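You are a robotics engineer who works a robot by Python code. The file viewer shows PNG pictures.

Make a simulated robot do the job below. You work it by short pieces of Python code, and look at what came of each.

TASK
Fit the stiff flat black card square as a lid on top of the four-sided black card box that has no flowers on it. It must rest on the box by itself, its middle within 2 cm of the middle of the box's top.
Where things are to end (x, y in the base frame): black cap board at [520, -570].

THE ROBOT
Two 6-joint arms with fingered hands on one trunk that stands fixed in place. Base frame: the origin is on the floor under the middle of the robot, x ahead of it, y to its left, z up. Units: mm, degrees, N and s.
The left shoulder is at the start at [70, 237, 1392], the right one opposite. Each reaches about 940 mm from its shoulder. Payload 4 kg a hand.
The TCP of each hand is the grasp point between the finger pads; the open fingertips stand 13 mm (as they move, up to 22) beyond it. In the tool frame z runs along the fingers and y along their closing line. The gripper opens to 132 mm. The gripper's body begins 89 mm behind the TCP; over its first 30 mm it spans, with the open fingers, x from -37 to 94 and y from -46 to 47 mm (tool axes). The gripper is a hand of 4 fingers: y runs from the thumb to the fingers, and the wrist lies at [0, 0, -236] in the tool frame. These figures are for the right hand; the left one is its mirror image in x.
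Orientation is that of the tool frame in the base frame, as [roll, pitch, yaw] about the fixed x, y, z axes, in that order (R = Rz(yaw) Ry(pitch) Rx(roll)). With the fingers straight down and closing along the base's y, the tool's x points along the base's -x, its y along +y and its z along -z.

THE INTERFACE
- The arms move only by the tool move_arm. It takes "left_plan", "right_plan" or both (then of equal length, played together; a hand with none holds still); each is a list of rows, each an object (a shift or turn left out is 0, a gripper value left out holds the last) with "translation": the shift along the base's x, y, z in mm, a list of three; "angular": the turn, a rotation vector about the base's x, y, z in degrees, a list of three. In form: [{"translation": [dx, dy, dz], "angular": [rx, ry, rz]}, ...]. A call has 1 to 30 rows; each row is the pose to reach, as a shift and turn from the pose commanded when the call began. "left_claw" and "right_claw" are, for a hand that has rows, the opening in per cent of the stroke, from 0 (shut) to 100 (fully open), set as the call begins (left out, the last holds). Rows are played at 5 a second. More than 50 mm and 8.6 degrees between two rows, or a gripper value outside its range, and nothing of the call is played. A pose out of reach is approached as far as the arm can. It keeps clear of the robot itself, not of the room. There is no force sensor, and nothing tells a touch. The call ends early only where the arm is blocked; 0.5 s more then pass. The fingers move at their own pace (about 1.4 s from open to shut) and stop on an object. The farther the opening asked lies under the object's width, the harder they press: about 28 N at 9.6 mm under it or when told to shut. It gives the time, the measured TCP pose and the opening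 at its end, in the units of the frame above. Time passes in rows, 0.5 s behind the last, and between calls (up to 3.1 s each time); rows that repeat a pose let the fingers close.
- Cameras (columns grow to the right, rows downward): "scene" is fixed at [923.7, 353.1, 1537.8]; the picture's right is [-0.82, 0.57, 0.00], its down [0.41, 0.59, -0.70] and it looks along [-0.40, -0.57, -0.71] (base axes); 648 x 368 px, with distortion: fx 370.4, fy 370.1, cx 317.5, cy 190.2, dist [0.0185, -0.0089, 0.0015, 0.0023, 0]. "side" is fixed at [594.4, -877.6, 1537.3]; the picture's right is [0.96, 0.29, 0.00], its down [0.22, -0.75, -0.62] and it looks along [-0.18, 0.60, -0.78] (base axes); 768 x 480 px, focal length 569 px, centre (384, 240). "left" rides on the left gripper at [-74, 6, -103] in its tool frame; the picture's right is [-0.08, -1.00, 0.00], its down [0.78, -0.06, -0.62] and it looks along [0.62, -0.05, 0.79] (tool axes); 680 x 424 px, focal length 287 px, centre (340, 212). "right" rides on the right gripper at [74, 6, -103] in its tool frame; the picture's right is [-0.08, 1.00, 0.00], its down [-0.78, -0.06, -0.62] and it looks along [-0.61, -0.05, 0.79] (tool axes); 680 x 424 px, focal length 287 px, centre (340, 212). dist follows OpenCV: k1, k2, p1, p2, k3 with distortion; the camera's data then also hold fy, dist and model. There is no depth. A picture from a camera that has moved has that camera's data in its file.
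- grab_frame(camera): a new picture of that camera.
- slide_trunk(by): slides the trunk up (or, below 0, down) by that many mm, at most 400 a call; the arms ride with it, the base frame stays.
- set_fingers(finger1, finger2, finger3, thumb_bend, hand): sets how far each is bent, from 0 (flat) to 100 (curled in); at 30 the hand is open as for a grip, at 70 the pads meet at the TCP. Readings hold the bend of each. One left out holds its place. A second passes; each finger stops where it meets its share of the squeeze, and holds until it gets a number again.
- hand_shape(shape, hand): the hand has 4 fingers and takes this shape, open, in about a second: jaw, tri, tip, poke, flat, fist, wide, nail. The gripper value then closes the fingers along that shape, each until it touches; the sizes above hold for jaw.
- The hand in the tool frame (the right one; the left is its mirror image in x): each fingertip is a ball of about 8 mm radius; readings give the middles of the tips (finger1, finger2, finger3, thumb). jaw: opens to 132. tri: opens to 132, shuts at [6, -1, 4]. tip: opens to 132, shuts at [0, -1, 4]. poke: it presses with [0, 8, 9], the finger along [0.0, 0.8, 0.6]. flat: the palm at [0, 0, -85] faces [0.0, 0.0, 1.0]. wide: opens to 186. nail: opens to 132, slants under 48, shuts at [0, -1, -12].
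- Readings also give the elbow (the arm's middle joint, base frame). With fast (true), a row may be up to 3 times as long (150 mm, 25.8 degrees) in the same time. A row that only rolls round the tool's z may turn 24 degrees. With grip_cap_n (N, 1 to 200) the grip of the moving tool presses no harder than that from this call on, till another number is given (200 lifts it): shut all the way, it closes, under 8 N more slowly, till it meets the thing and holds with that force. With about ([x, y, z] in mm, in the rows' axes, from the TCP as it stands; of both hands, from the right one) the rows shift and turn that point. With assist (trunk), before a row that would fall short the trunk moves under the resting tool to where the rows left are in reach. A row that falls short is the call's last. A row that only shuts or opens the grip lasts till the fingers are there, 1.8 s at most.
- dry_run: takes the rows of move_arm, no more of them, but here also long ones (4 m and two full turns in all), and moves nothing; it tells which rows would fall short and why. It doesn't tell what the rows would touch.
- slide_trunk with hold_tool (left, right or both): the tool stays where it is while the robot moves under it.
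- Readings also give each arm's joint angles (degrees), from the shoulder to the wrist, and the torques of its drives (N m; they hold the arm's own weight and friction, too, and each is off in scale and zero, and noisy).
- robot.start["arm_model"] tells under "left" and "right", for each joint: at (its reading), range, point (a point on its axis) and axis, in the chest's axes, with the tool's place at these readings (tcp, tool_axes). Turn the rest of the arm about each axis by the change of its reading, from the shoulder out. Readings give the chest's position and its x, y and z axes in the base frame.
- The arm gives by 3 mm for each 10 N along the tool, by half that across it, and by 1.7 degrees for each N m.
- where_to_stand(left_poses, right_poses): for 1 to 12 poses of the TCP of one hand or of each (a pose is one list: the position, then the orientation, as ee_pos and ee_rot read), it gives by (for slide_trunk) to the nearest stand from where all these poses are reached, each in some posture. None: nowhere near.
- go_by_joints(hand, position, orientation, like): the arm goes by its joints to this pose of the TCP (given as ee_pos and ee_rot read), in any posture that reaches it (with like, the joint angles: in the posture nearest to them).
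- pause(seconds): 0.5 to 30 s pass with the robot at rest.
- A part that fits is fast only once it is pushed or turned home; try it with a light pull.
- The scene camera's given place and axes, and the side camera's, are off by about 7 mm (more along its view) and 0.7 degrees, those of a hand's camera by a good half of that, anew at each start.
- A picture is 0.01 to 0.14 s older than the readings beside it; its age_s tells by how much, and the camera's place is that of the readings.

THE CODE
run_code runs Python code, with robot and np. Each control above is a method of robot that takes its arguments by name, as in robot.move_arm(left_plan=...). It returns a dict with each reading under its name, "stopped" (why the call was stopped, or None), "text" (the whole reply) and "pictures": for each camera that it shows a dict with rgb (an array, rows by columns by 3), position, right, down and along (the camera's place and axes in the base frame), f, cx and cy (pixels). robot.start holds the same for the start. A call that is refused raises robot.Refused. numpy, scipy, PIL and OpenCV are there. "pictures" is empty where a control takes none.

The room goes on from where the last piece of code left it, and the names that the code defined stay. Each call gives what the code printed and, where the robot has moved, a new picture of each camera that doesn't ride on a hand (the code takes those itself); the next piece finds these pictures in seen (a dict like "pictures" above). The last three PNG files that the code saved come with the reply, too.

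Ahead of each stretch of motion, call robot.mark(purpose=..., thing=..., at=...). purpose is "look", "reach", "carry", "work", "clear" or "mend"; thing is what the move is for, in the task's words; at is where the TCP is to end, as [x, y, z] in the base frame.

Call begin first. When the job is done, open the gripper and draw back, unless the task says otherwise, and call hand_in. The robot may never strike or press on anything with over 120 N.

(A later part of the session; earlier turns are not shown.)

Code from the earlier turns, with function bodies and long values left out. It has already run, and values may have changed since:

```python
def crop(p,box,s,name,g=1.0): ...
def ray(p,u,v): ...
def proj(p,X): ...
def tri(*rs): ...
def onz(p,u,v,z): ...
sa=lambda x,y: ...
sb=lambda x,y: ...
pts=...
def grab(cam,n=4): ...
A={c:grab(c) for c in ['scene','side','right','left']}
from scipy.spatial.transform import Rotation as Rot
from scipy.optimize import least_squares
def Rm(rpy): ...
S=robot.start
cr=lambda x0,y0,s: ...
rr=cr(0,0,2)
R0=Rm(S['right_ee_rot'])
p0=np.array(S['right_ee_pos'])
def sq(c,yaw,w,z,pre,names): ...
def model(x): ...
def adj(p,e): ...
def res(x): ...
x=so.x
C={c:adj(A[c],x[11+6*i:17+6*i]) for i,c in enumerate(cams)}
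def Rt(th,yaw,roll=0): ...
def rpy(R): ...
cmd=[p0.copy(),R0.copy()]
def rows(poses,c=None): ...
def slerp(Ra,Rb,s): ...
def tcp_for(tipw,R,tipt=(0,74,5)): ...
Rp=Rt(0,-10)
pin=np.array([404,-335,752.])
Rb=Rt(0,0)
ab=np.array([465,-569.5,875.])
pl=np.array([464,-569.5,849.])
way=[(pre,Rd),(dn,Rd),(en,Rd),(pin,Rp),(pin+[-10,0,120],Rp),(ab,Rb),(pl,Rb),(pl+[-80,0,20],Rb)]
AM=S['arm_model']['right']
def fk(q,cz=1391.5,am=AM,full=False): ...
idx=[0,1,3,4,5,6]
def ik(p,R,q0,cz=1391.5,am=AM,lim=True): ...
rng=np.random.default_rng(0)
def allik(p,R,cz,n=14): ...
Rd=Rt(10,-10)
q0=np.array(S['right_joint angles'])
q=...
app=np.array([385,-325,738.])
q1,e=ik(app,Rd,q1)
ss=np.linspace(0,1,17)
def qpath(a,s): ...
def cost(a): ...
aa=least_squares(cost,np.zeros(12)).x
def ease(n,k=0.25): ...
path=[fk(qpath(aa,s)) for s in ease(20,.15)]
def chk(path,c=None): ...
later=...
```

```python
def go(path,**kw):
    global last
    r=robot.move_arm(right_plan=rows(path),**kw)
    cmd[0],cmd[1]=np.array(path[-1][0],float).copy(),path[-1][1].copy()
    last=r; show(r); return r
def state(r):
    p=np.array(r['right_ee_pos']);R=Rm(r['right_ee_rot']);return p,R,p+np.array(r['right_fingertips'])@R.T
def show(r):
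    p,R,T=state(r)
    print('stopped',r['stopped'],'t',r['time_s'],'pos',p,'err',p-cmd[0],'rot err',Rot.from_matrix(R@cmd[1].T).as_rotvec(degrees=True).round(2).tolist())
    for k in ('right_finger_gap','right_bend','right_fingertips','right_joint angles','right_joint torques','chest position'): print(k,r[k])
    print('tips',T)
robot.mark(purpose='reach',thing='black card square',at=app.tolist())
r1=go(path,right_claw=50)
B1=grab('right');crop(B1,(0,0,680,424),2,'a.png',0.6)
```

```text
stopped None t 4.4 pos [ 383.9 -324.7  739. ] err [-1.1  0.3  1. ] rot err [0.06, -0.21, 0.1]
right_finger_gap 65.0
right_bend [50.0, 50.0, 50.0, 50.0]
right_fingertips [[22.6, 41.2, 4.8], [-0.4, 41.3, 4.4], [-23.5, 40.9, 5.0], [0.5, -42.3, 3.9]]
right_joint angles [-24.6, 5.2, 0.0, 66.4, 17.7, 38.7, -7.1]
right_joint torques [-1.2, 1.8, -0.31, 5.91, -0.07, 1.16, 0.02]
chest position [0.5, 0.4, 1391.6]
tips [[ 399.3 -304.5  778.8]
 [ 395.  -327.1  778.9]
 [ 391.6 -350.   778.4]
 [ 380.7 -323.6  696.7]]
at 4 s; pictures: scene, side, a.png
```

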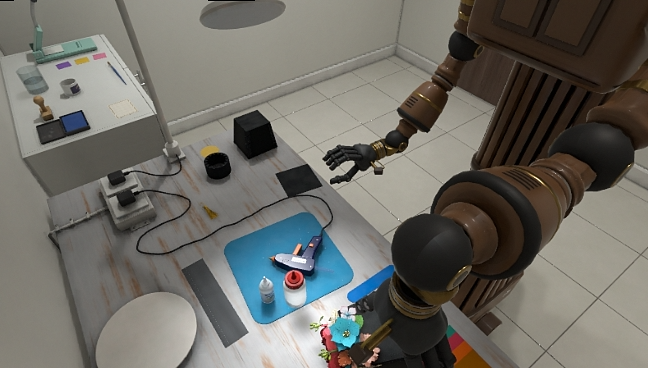

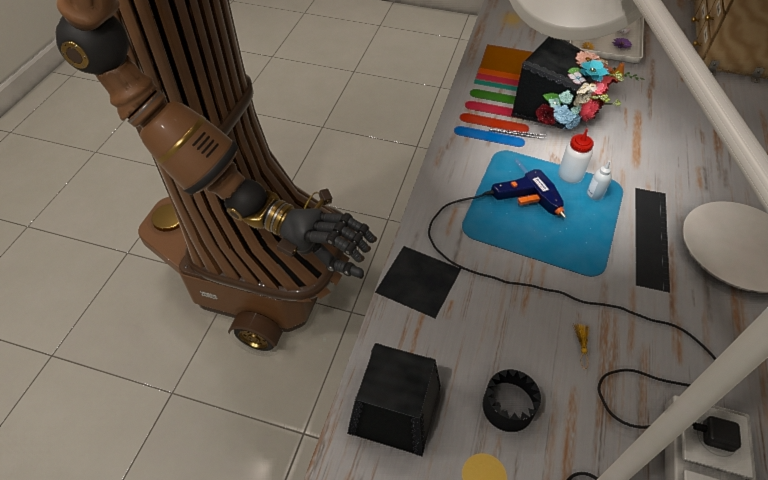

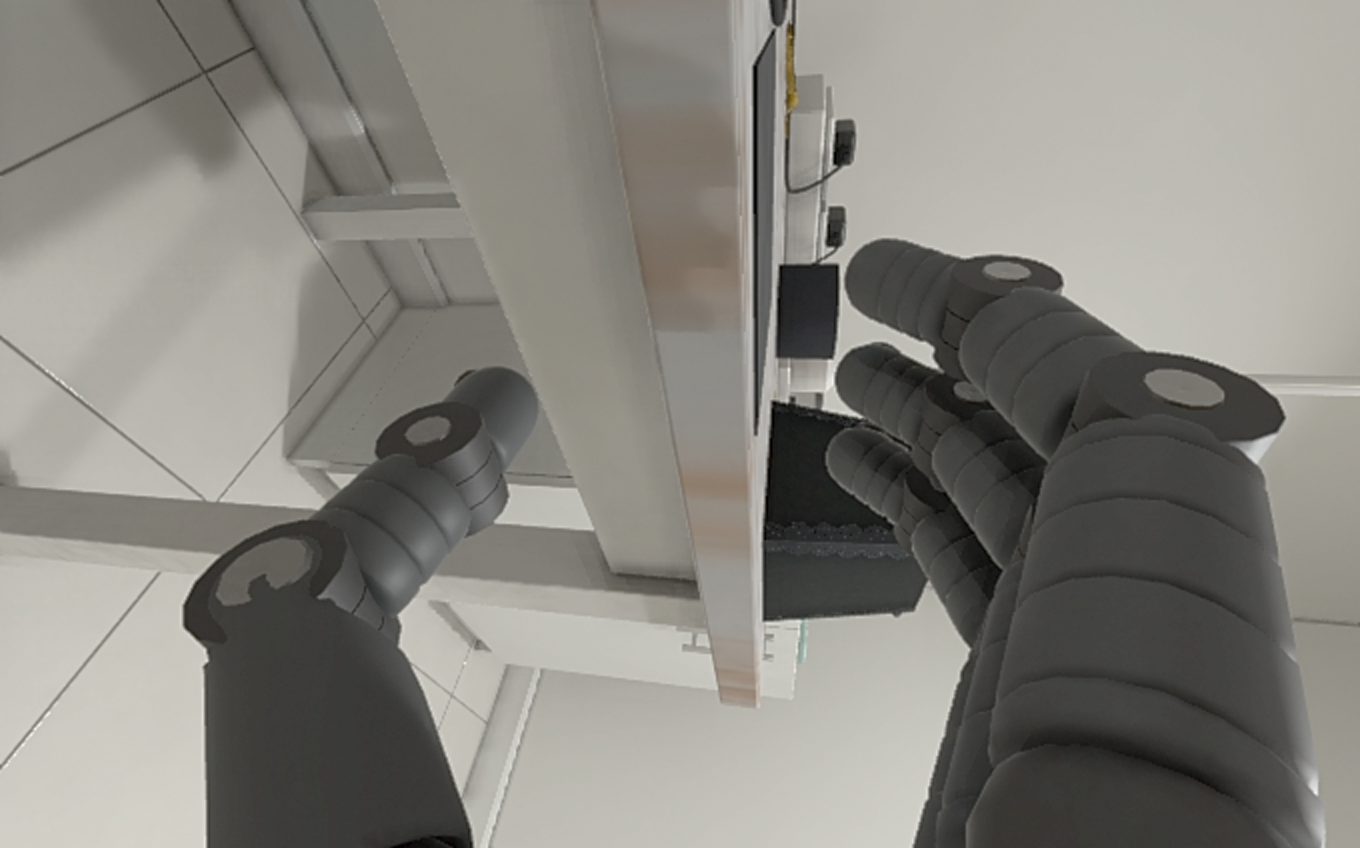

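```python
crop(B1,(260,0,480,370),4,'a.png',0.6)
crop(A['right'],(230,30,330,120),8,'b.png',0.8)
crop(B1,(340,0,420,230),6,'c.png',0.6)
eT=np.r_[R0.T@x[23:26],R0.T@x[26:29]]   # camera error in tool frame
def hadj(p,R,e=None):
    e=eT if e is None else e
    return adj(p,np.r_[R@e[:3],R@e[3:]])
p1,R1,T1=state(r1);c1=hadj(B1,R1)
print(c1['position'],eT)
M=model(x)
for k in M:
    if k[0] in 'sb' or k[:3]=='top': print(k,proj(c1,M[k])[0]*2+.5)
print(proj(c1,T1)*2+.5)
def onx(p,uv,xx):
    o,d=ray(p,*uv);return o+d*(xx-o[0])/d[0]
for uv in [(592,0),(720,700),(728,0),(760,707)]: print('edge',uv,onx(c1,rr(*uv),430))
for uv in [(378,0),(610,572),(695,580)]: print('apron',uv,[onx(c1,rr(*uv),xx) for xx in (450,460,470,480)])
for uv in [(588,94),(617,92),(622,135)]: print('foot',onz(C['right'],*rr(*uv),0))
```

```text
[ 302.1 -237.1  759.7] [-2.5 -1.6  5.1 -0.3  0.   0. ]
sq_near_left [761.   64.8]
sq_far_left [777.5  25.8]
sq_far_right [772.2 296.3]
sq_near_right [759.  437.7]
top_nl [943.  547.8]
top_fl [923.5 432.5]
top_fr [900.6 506. ]
top_nr [913.6 613. ]
bot_nl [762.3 542.2]
bot_fl [771.2 401.2]
bot_fr [769.9 494.1]
bot_nr [762.6 623.3]
[[891.9 285.7]
 [877.1 386.4]
 [862.1 464.4]
 [493.5 410. ]]
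edge (592, 0) [ 430.  -261.7  720.8]
edge (720, 700) [ 430.  -682.1  721.3]
edge (728, 0) [ 430.  -263.6  746.4]
edge (760, 707) [ 430.  -686.7  750.2]
apron (378, 0) [array([ 450. , -261.7,  664.2]), array([ 460. , -263.3,  657.8]), array([ 470. , -265. ,  651.3]), array([ 480. , -266.6,  644.8])]
apron (610, 572) [array([ 450. , -535.8,  663.3]), array([ 460. , -556. ,  656.8]), array([ 470. , -576.2,  650.2]), array([ 480. , -596.4,  643.7])]
apron (695, 580) [array([ 450. , -536.3,  713.2]), array([ 460. , -556.6,  710.1]), array([ 470. , -576.8,  707. ]), array([ 480. , -597. ,  703.8])]
foot [ 468.1 -654.6    0. ]
foot [ 469.1 -606.5    0. ]
foot [ 533.7 -607.4    0. ]
at 4 s; pictures: a.png, b.png, c.png
```

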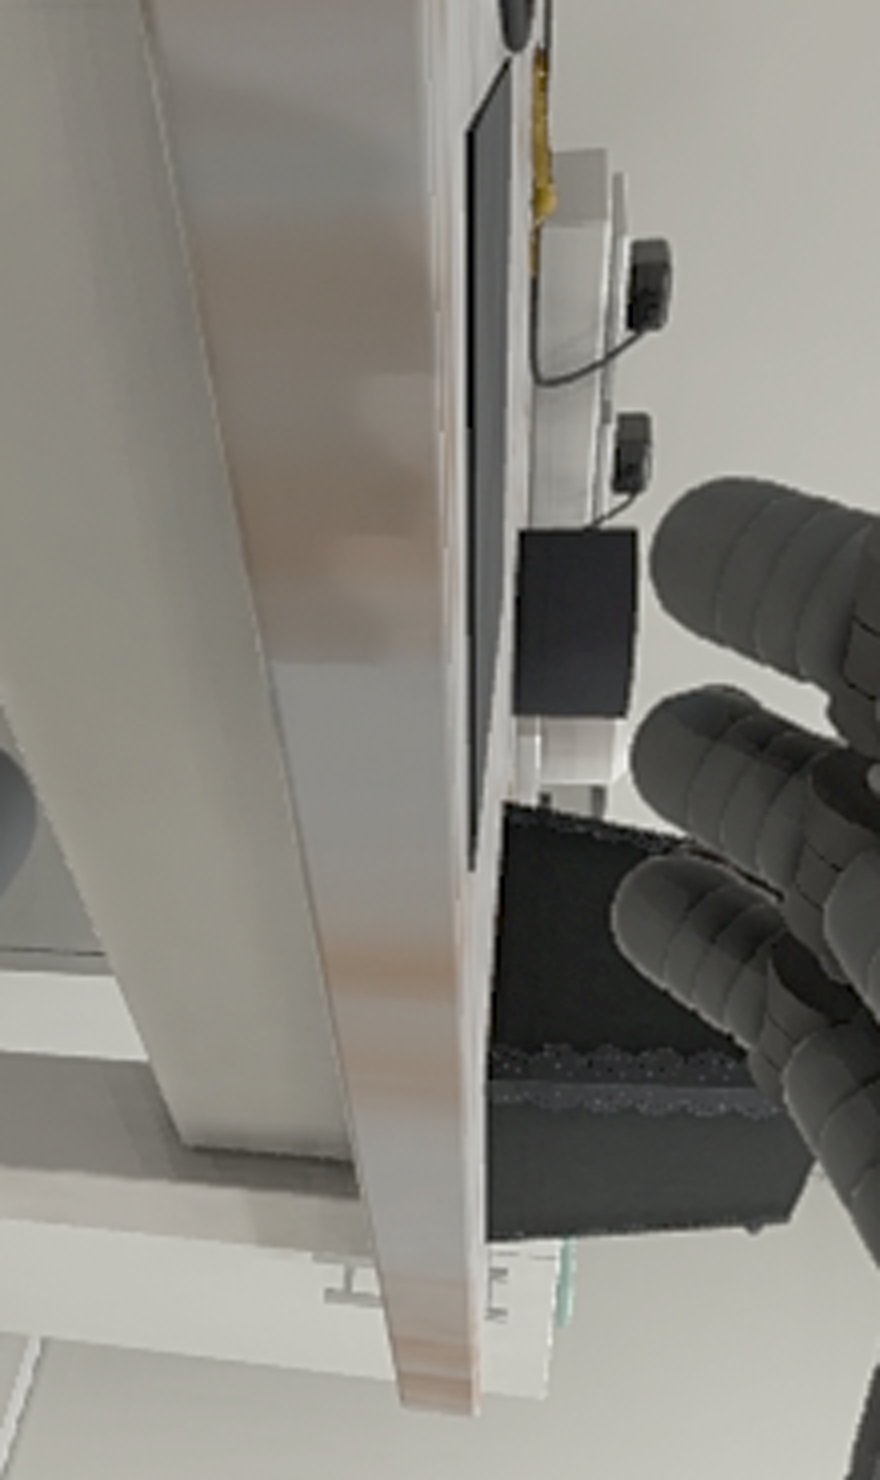

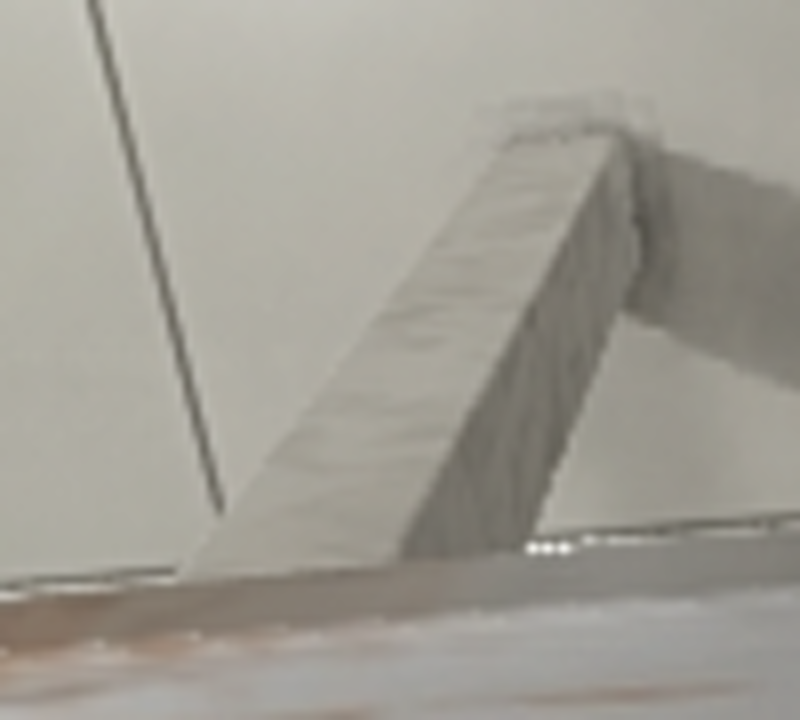

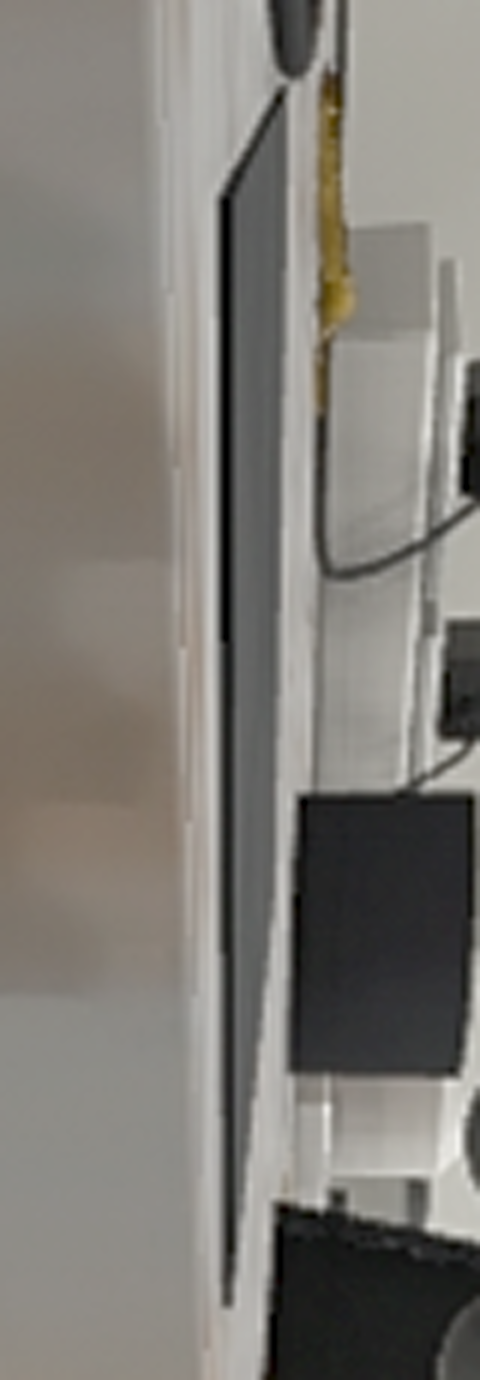

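```python
print('leg edge',proj(c1,[[470,-606,690],[470,-606,600],[470,-661,690],[485,-606,641]])*2+.5)
Rd2=Rt(18,-10); tt=(0,41,4.8)
err=p1-cmd[0]
tip0=cmd[0]+Rd@np.array(tt)
tipE=np.array([481,-341.5,756.0])-err
def bez(ps,s):
    ps=[np.array(p,float) for p in ps]
    while len(ps)>1: ps=[a+(b-a)*s for a,b in zip(ps,ps[1:])]
    return ps[0]
path=[]
for s in [.1,.24,.4,.55,.69,.8,.89,.95,1]:
    R=slerp(Rd,Rd2,min(1,s/.69))
    tp=bez([tip0,[465,-339,779],tipE+[0,0,20],tipE],s)
    path.append((tcp_for(tp,R,tt),R)); print(tp,'thumb',path[-1][0]+R@[0,-42.3,4])
print(chk(path)); d=robot.dry_run(right_plan=rows(path))['text'];print(d)
if d.startswith('every'):
    robot.mark(purpose='reach',thing='black card square',at=path[-1][0].tolist())
    r2=go(path)
    B2=grab('right');crop(B2,(0,0,680,424),2,'a.png',0.6);crop(B2,(380,90,540,270),6,'b.png',0.6)
```

```text
leg edge [[674.3 597.8]
 [550.6 586. ]
 [682.7 630.2]
 [610.6 571.8]]
[ 415.7 -330.4  777.8] thumb [ 399.  -327.4  696.2]
[ 437.5 -334.2  777.5] thumb [ 418.6 -330.8  696.4]
[ 456.3 -337.4  776. ] thumb [ 434.8 -333.6  695.6]
[ 468.6 -339.5  773.2] thumb [ 444.7 -335.3  693.5]
[ 476.2 -340.8  769.3] thumb [ 450.1 -336.2  690.3]
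[ 479.8 -341.4  765.2] thumb [ 453.7 -336.8  686.2]
[ 481.4 -341.7  761. ] thumb [ 455.3 -337.1  682.1]
[ 482.  -341.8  757.9] thumb [ 455.9 -337.2  678.9]
[ 482.1 -341.8  755. ] thumb [ 456.  -337.2  676. ]
[np.float64(21.040678914267527), np.float64(1.8550724637681169)]
every row is in reach
right fingertips at the last pose, as now bent (base frame): [[486.0, -318.0, 755.0], [482.0, -341.0, 755.0], [478.0, -364.0, 755.0], [455.0, -336.0, 677.0]]
stopped None t 6.7 pos [ 466.8 -337.9  719.3] err [1.7 0.9 1.8] rot err [-0.07, -0.39, 0.2]
right_finger_gap 68.4
right_bend [48.0, 48.0, 48.0, 50.0]
right_fingertips [[22.6, 43.8, 5.9], [0.8, 43.5, 6.5], [-21.8, 43.7, 6.4], [0.5, -42.3, 3.9]]
right_joint angles [-14.6, 6.5, 0.0, 62.8, 22.2, 24.5, -10.7]
right_joint torques [1.14, 1.92, 0.29, 4.92, -0.05, 0.26, -0.07]
chest position [-1.8, 0.4, 1393.8]
tips [[ 489.2 -318.8  759.3]
 [ 486.  -340.4  758.8]
 [ 482.1 -362.7  759. ]
 [ 457.9 -335.9  677.8]]
at 7 s; pictures: scene, side, a.png, b.png
```

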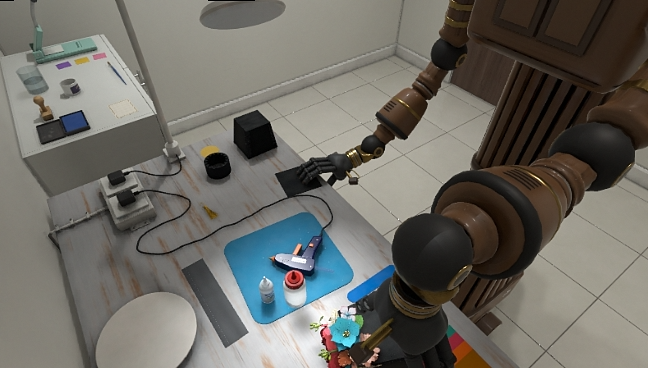

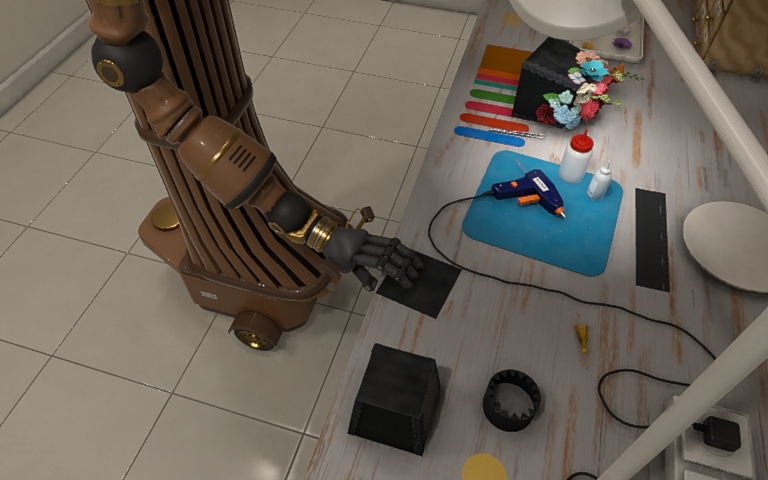

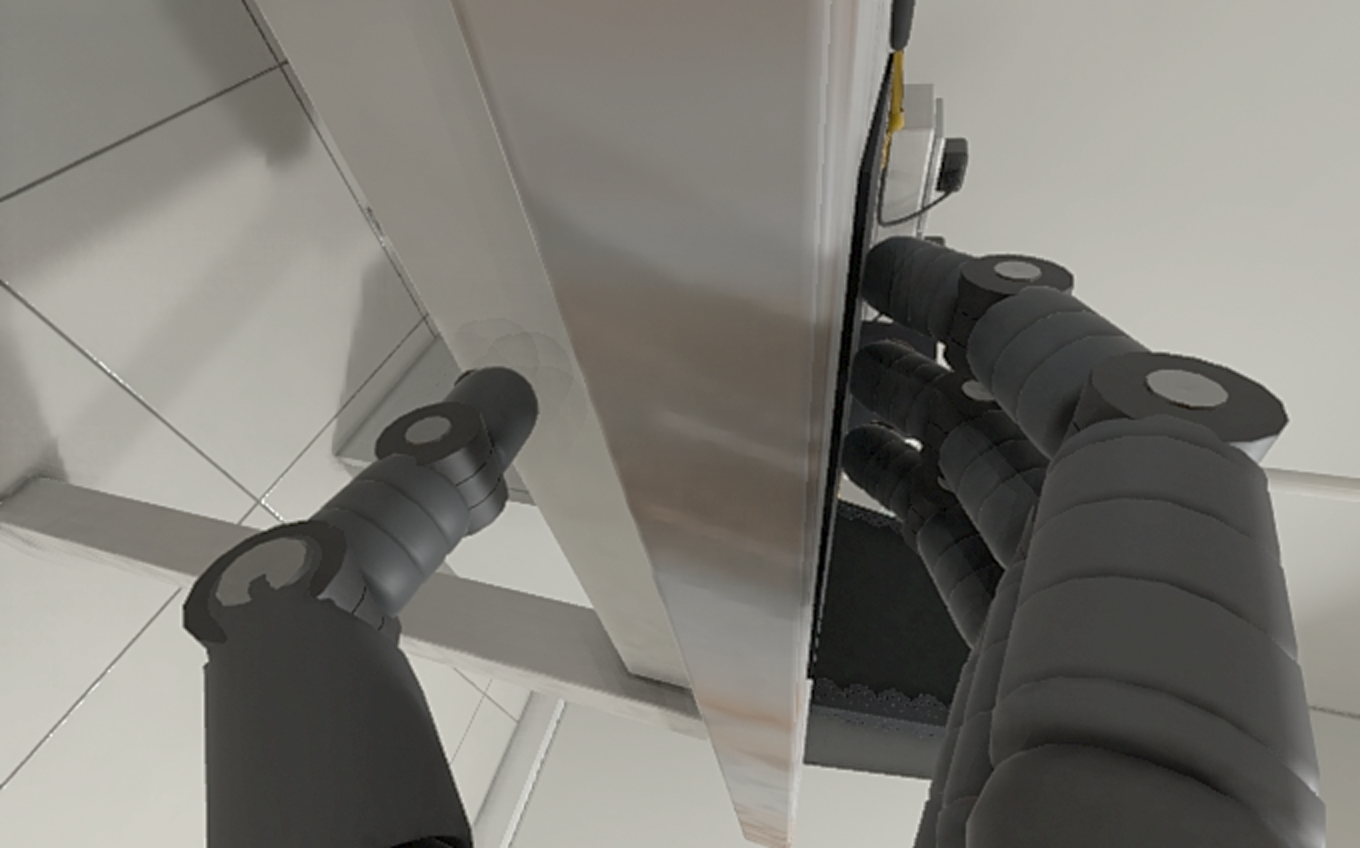

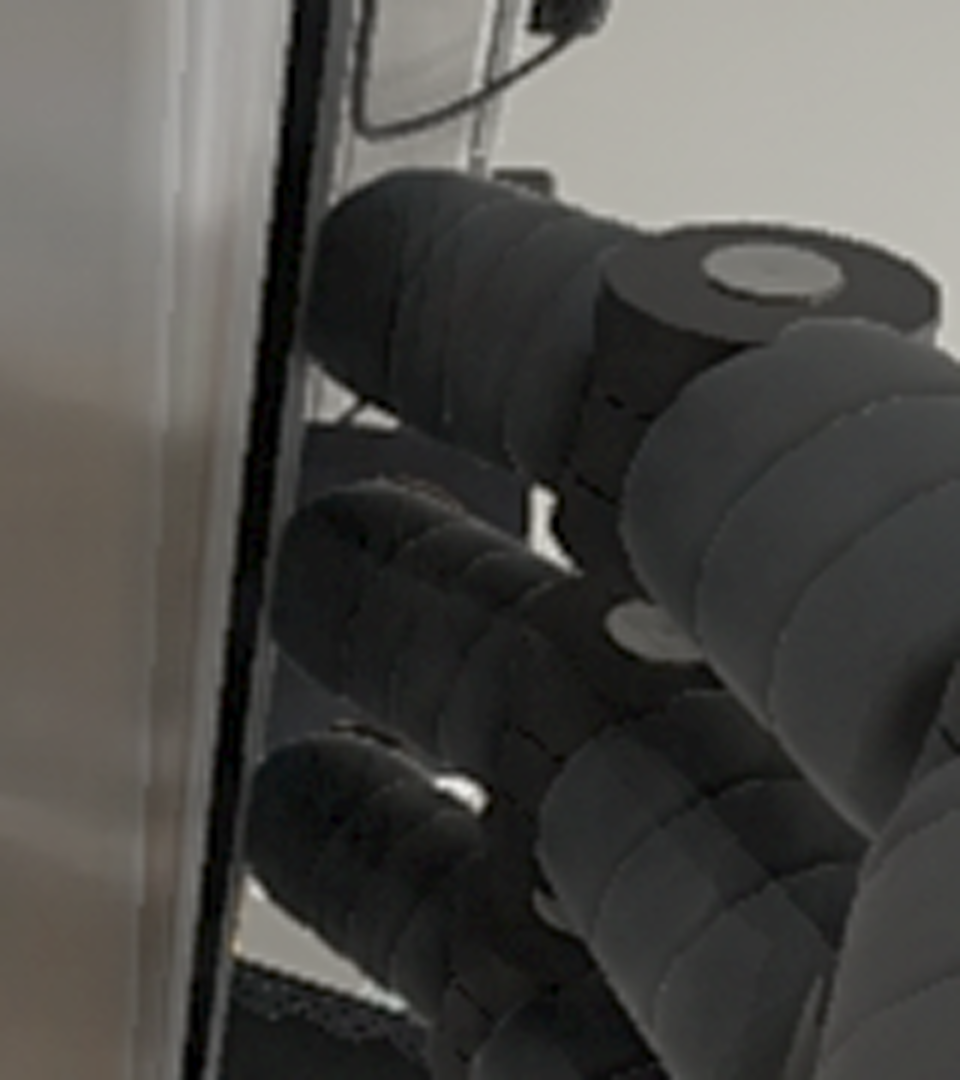

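```python
path=[(cmd[0]+np.array([-38,0,0])*s,Rd2) for s in ease(7,.3)]
robot.mark(purpose='work',thing='black card square',at=path[-1][0].tolist())
r3=go(path)
B3=grab('right');S3=grab('side');crop(B3,(0,0,680,424),2,'a.png',0.6);crop(S3,(320,220,480,340),6,'b.png',0.6)
```

```text
stopped None t 8.5 pos [ 428.  -339.9  720.4] err [ 0.9 -1.1  2.9] rot err [-0.09, -0.49, 0.2]
right_finger_gap 65.4
right_bend [50.0, 50.0, 50.0, 50.0]
right_fingertips [[22.6, 40.2, 5.7], [-0.7, 41.5, 5.0], [-23.4, 40.8, 5.4], [0.5, -42.3, 3.9]]
right_joint angles [-19.7, 7.0, 0.0, 66.4, 22.5, 26.0, -10.3]
right_joint torques [-3.55, 1.74, -0.93, 2.29, 0.02, -0.41, -0.02]
chest position [-1.7, 0.7, 1393.8]
tips [[ 449.1 -320.6  757. ]
 [ 444.9 -343.5  758.5]
 [ 441.2 -365.9  757.7]
 [ 419.2 -337.9  678.9]]
at 9 s; pictures: scene, side, a.png, b.png
```

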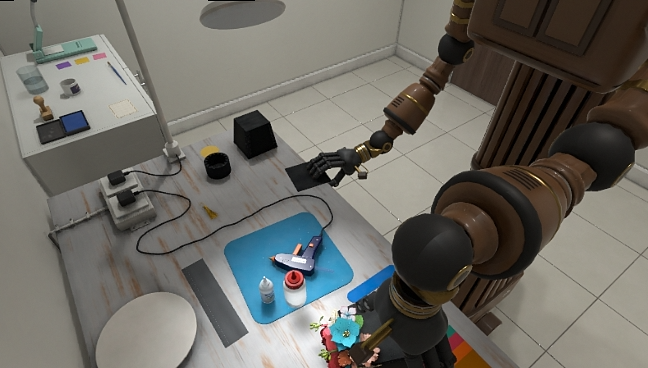

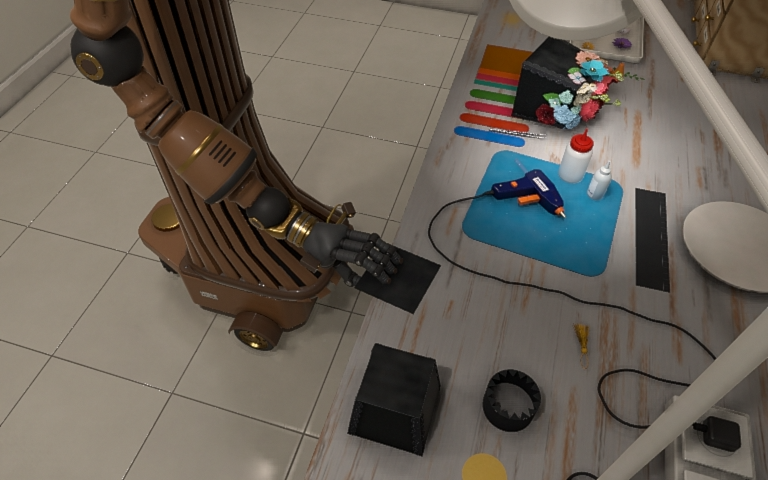

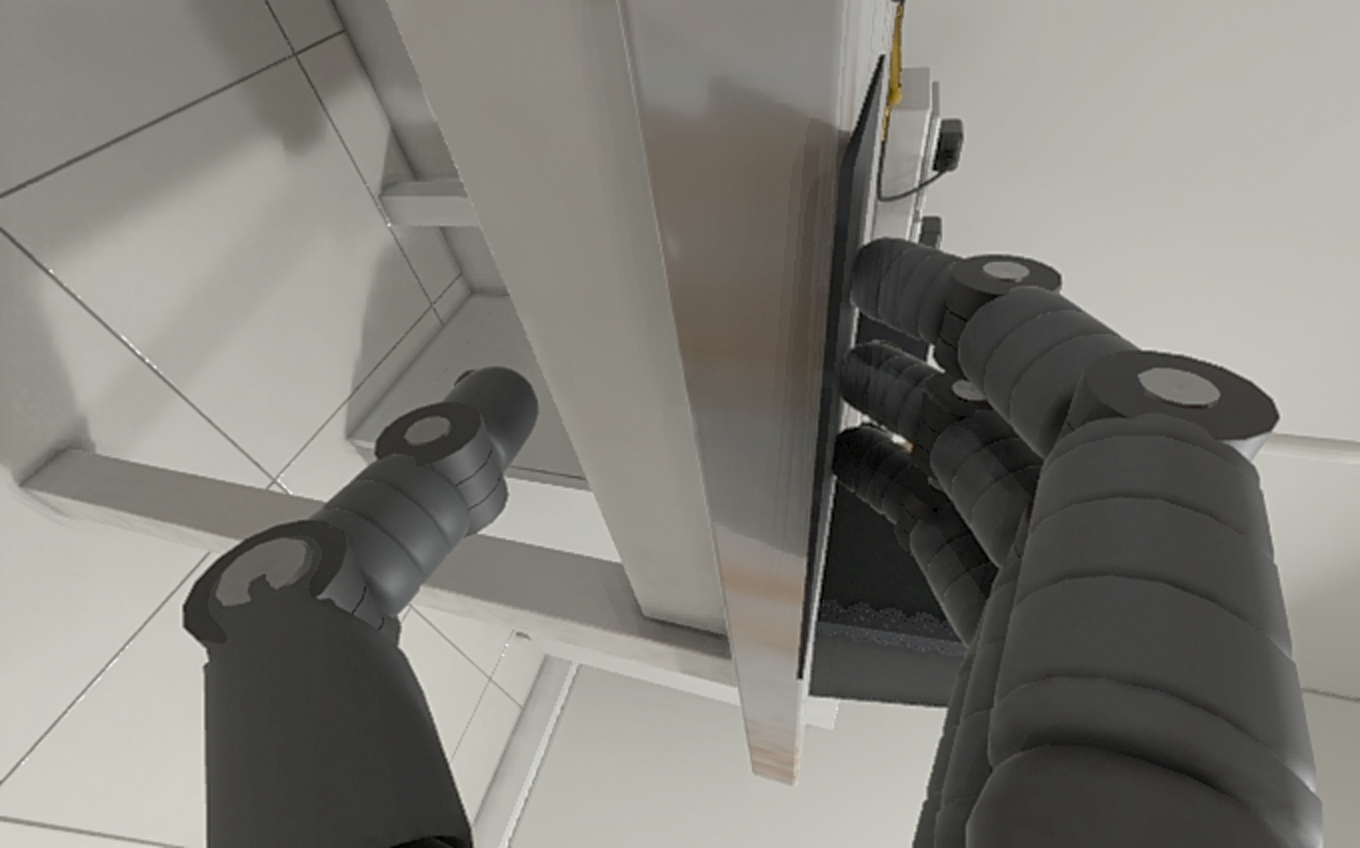

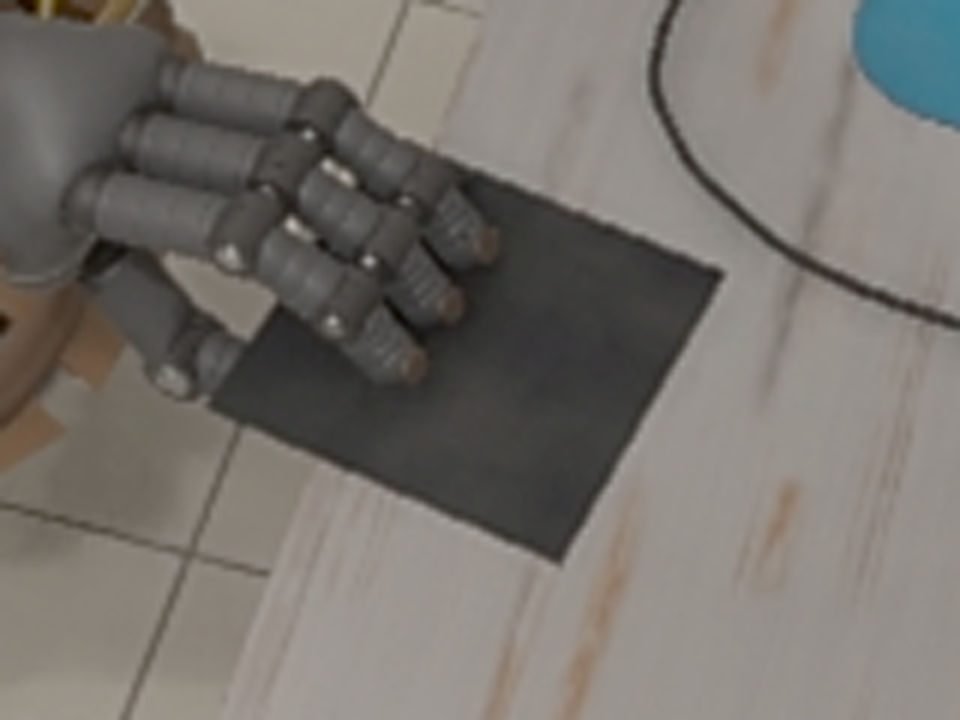

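```python
s3=cr(320,220,6)
K3={k:onz(C['side'],*s3(*uv),751.2) for k,uv in dict(nr=(207,406),fr=(561,566),fl=(725,272)).items()}
K0={k:onz(C['side'],*sa(*pts[n][0]),751.2) for k,n in dict(nr='sq_near_right',fr='sq_far_right',fl='sq_far_left').items()}
for k in K3: print(k,K3[k],K3[k]-K0[k])
p3,R3,T3=state(r3);c3=hadj(B3,R3)
sh=np.mean([K3[k]-K0[k] for k in K3],0)
for k in ['sq_near_left','sq_far_left','sq_far_right','sq_near_right','bot_nl','bot_nr']: print(k,M[k]+(sh if k[0]=='s' else 0),proj(c3,M[k]+(sh if k[0]=='s' else 0))[0]*2+.5)
crop(B3,(390,10,470,110),9,'a.png',0.6);crop(B3,(370,270,450,370),9,'b.png',0.6)
```

```text
nr [ 396.  -389.2  751.2] [-36.2  -1.4   0. ]
fr [ 503.  -410.5  751.2] [-35.7  -2.7   0. ]
fl [ 522.5 -302.6  751.2] [-33.9  -4.3  -0. ]
sq_near_left [ 414.8 -283.2  751.2] [856.3 167.8]
sq_far_left [ 522.4 -302.2  751.2] [886.8  48.1]
sq_far_right [ 503.4 -409.7  751.2] [844.7 401.3]
sq_near_right [ 395.9 -390.8  751.2] [803.8 678.4]
bot_nl [ 465.5 -515.8  750.2] [815.7 619.5]
bot_nr [ 465.6 -623.2  750.2] [807.9 694.9]
at 9 s; pictures: a.png, b.png
```

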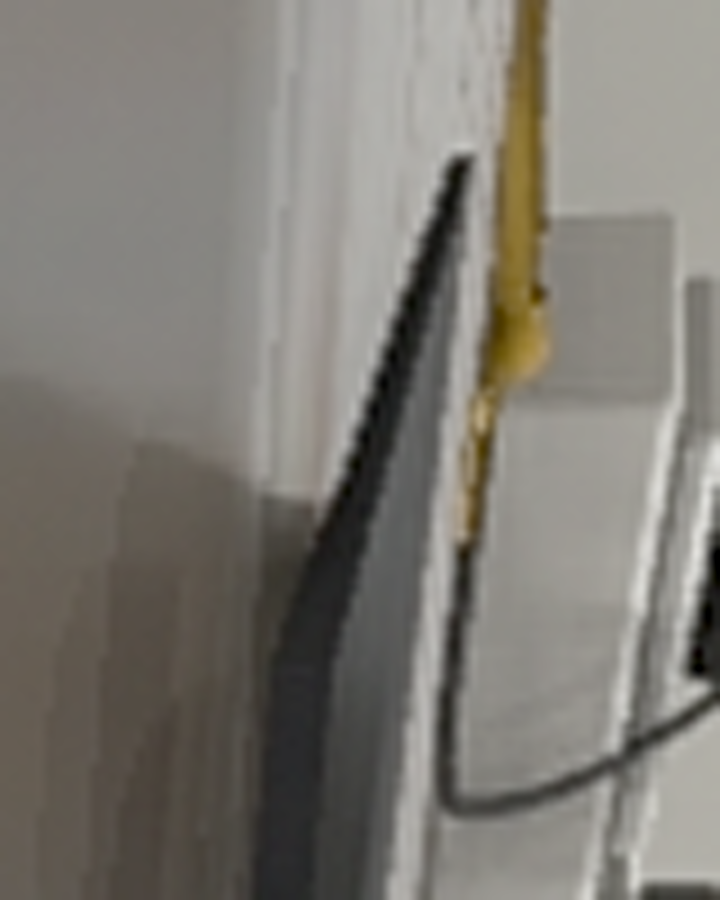

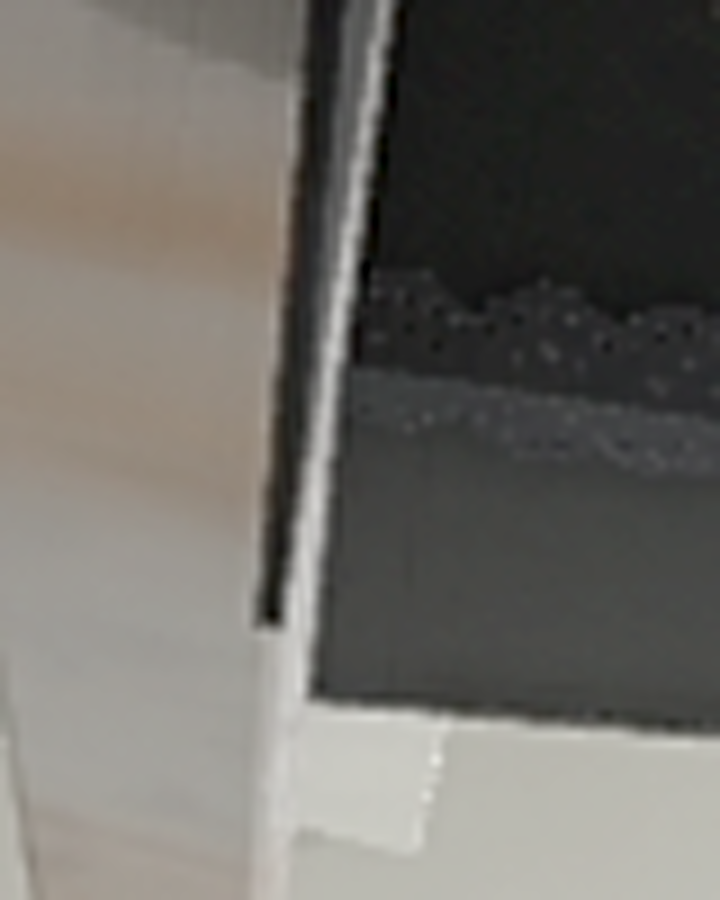

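```python
Rp=Rt(-2,-10.8); pin=np.array([409.2,-337.3,751.8])
pa=cmd[0].copy();path=[]
for s,u in zip([.02,.12,.3,.52,.74,.91,1],[.2,.38,.56,.72,.86,.96,1]):
    p=pa+(pin-pa)*np.array([s,s,u]);R=slerp(Rd2,Rp,s);path.append((p,R));print(p+R@np.array(tt),p+R@[0,-42.3,4])
print(chk(path)); d=robot.dry_run(right_plan=rows(path))['text'];print(d)
if d.startswith('every'):
    robot.mark(purpose='reach',thing='black card square',at=pin.tolist())
    r4=go(path)
    B4=grab('right');S4=grab('side');crop(B4,(0,0,680,424),2,'a.png',0.6);crop(S4,(320,220,480,340),6,'b.png',0.6)
```

```text
[ 443.5 -341.7  762. ] [ 417.9 -337.2  682.8]
[ 440.4 -341.4  768.7] [ 417.6 -337.3  688.7]
[ 434.8 -340.7  775.8] [ 416.9 -337.5  694.5]
[ 427.8 -339.8  782.2] [ 416.2 -337.8  699.7]
[ 420.8 -339.   787.7] [ 415.5 -338.   704.5]
[ 415.4 -338.3  791.4] [ 414.9 -338.2  708.1]
[ 412.5 -337.9  792.9] [ 414.6 -338.3  709.7]
[np.float64(6.973298410681853), np.float64(4.40348280690956)]
every row is in reach
right fingertips at the last pose, as now bent (base frame): [[417.0, -315.0, 793.0], [413.0, -337.0, 793.0], [408.0, -360.0, 793.0], [413.0, -337.0, 710.0]]
stopped None t 10.2 pos [ 409.3 -335.2  751.5] err [ 0.1  2.1 -0.3] rot err [0.1, -0.02, 0.0]
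right_finger_gap 65.0
right_bend [50.0, 50.0, 50.0, 50.0]
right_fingertips [[22.6, 40.2, 5.7], [-0.7, 41.5, 5.0], [-23.4, 40.8, 5.4], [0.5, -42.3, 3.9]]
right_joint angles [-15.5, 5.3, 0.0, 50.8, 14.8, 56.5, -3.4]
right_joint torques [1.47, 1.57, -0.53, 4.72, 0.0, 1.24, -0.08]
chest position [0.8, -0.3, 1393.2]
tips [[ 417.7 -313.9  791.9]
 [ 412.6 -336.6  793.1]
 [ 408.8 -359.   792.4]
 [ 414.7 -335.6  709.4]]
at 10 s; pictures: scene, side, a.png, b.png
```

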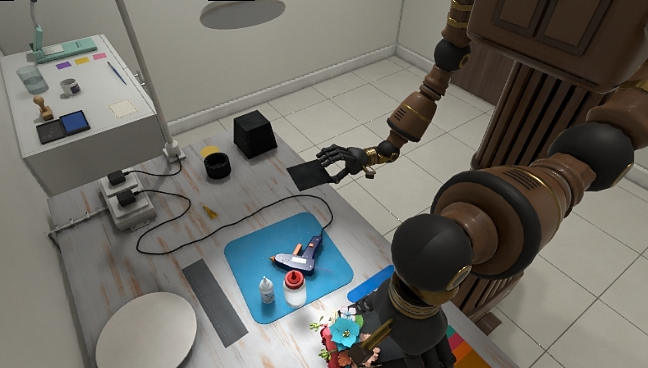

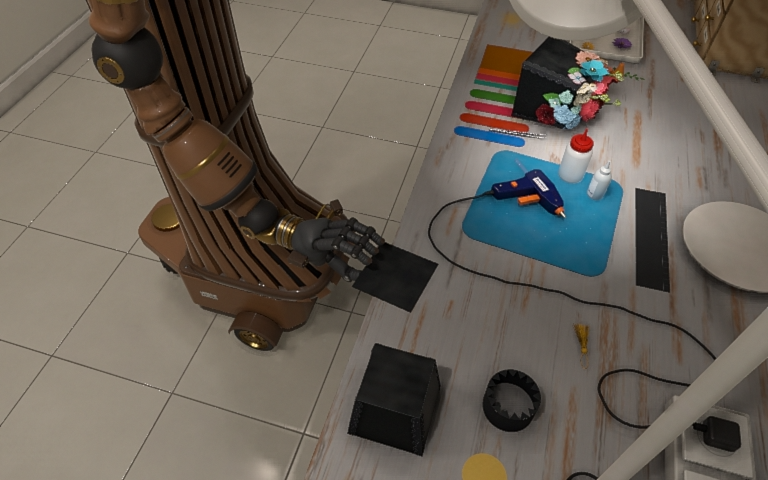

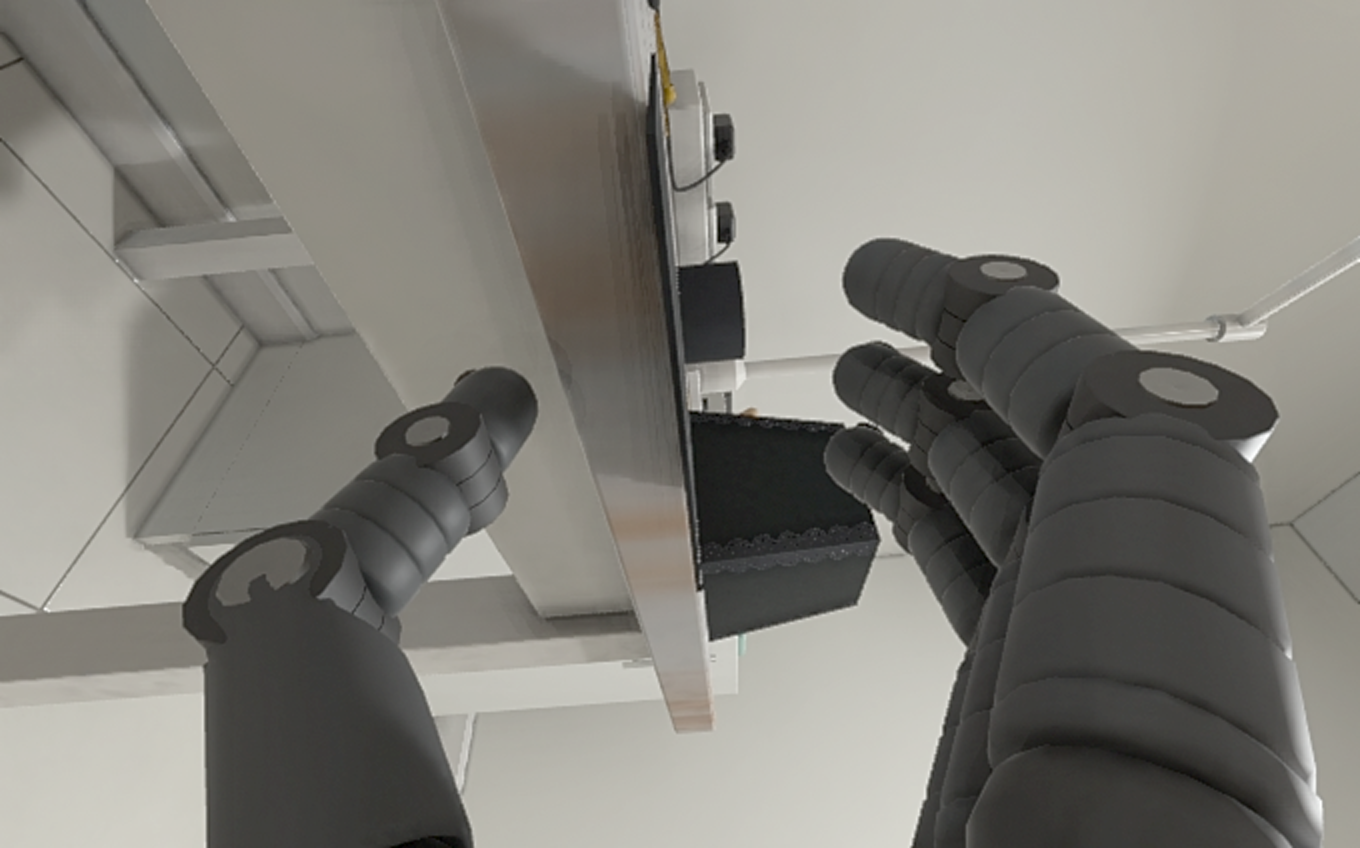

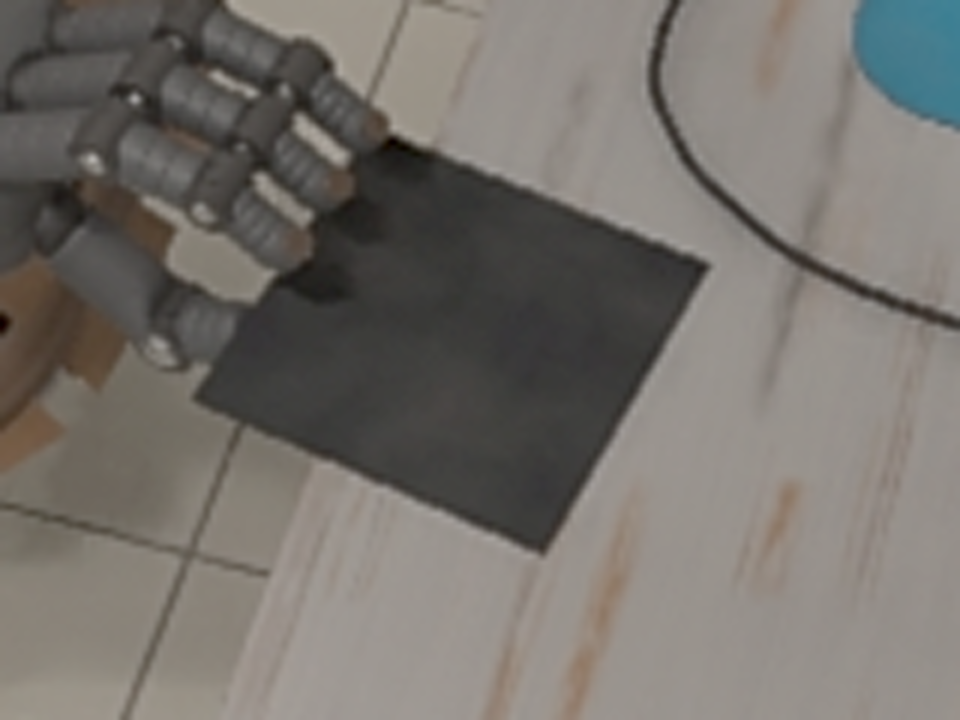

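```python
K4={k:onz(C['side'],*s3(*uv),751.2) for k,uv in dict(nr=(192,398),fr=(544,555),fl=(710,265)).items()}
K4['nl']=K4['nr']+K4['fl']-K4['fr']
p4,R4,T4=state(r4);c4=hadj(B4,R4)
for k in K4: print(k,K4[k],'tool',R4.T@(K4[k]-p4),proj(c4,K4[k])[0]*2+.5)
for k in ['top_nl','top_nr','bot_nr','bot_nl','bot_fl']: print(k,proj(c4,M[k])[0]*2+.5)
print(proj(c4,p4+np.array([[23,41,5],[0,41,5],[-23,41,5],[0,-42.3,4]])@R4.T)*2+.5)
crop(B4,(295,10,365,110),9,'a.png',0.6);crop(B4,(330,190,470,330),7,'b.png',0.6)
```

```text
nr [ 391.1 -387.9  751.2] tool [-55.2   0.1  -8. ] [701.  595.4]
fr [ 497.8 -408.5  751.2] tool [-55.4  -3.7 100.6] [683.7 370.3]
fl [ 517.9 -301.4  751.2] tool [ 53.5  -3.9 100.2] [654.9  56.4]
nl [ 411.2 -280.8  751.2] tool [53.8 -0.1 -8.3] [656.4 138. ]
top_nl [878.3 541.2]
top_nr [854.2 605.8]
bot_nr [707.2 642.9]
bot_nl [699.5 565.7]
bot_fl [687.1 411.4]
[[890.2 279.9]
 [874.6 380.4]
 [862.2 460.2]
 [493.2 408.3]]
at 10 s; pictures: a.png, b.png
```

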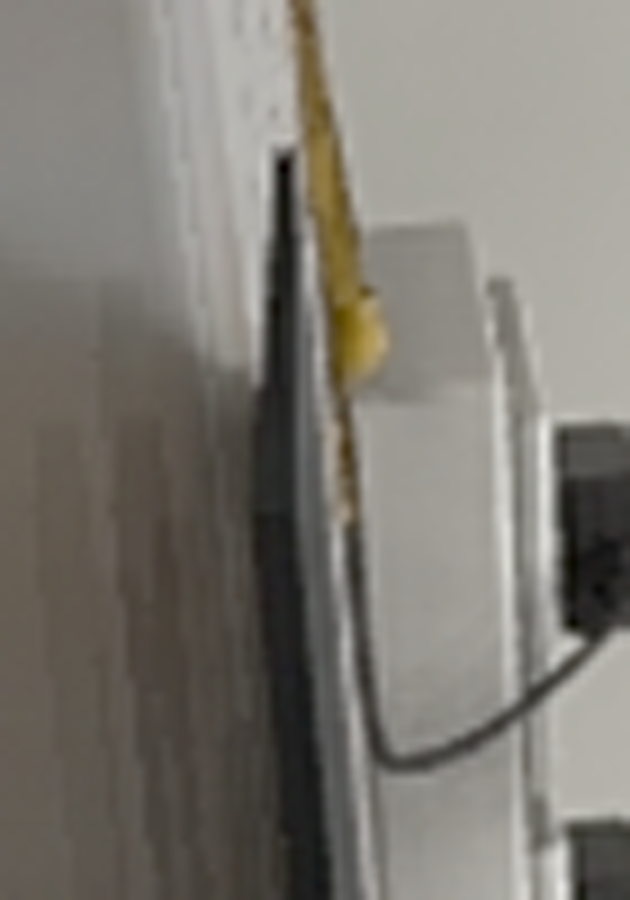

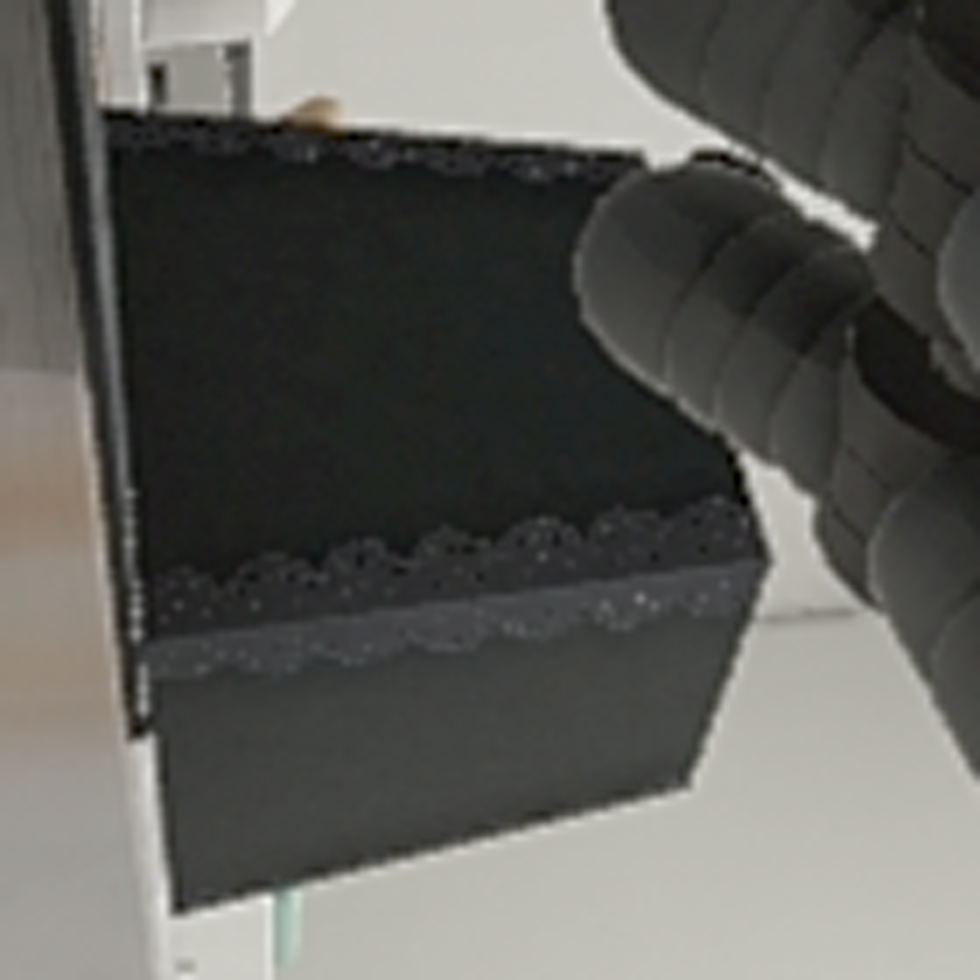

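```python
pin2=cmd[0]-3.8*Rp[:,2]*[1,1,0]
robot.mark(purpose='reach',thing='black card square',at=pin2.tolist())
r5=go([(pin2,Rp)]*5,right_claw=0,grip_cap_n=15)
B5=grab('right');S5=grab('side');crop(B5,(0,0,680,424),2,'a.png',0.6);crop(S5,(320,220,480,340),6,'b.png',0.6);crop(B5,(270,20,430,310),4,'c.png',0.6)
```

```text
stopped None t 12.4 pos [ 404.7 -336.   751.8] err [-0.8  0.6  0. ] rot err [0.1, -0.02, 0.0]
right_finger_gap 9.3
right_bend [68.0, 68.0, 68.0, 66.0]
right_fingertips [[23.3, 11.7, 5.2], [0.0, 11.5, 4.6], [-22.7, 12.3, 5.8], [-0.2, -15.4, 2.5]]
right_joint angles [-16.0, 5.2, 0.0, 51.2, 14.9, 56.6, -3.5]
right_joint torques [0.9, 2.7, -0.21, 5.25, -0.11, 1.18, -0.05]
chest position [0.4, -0.2, 1393.3]
tips [[ 413.8 -314.   763.7]
 [ 408.8 -336.8  763.5]
 [ 405.7 -359.3  764.3]
 [ 407.6 -336.7  736.5]]
at 13 s; pictures: scene, side, a.png, b.png, c.png
```

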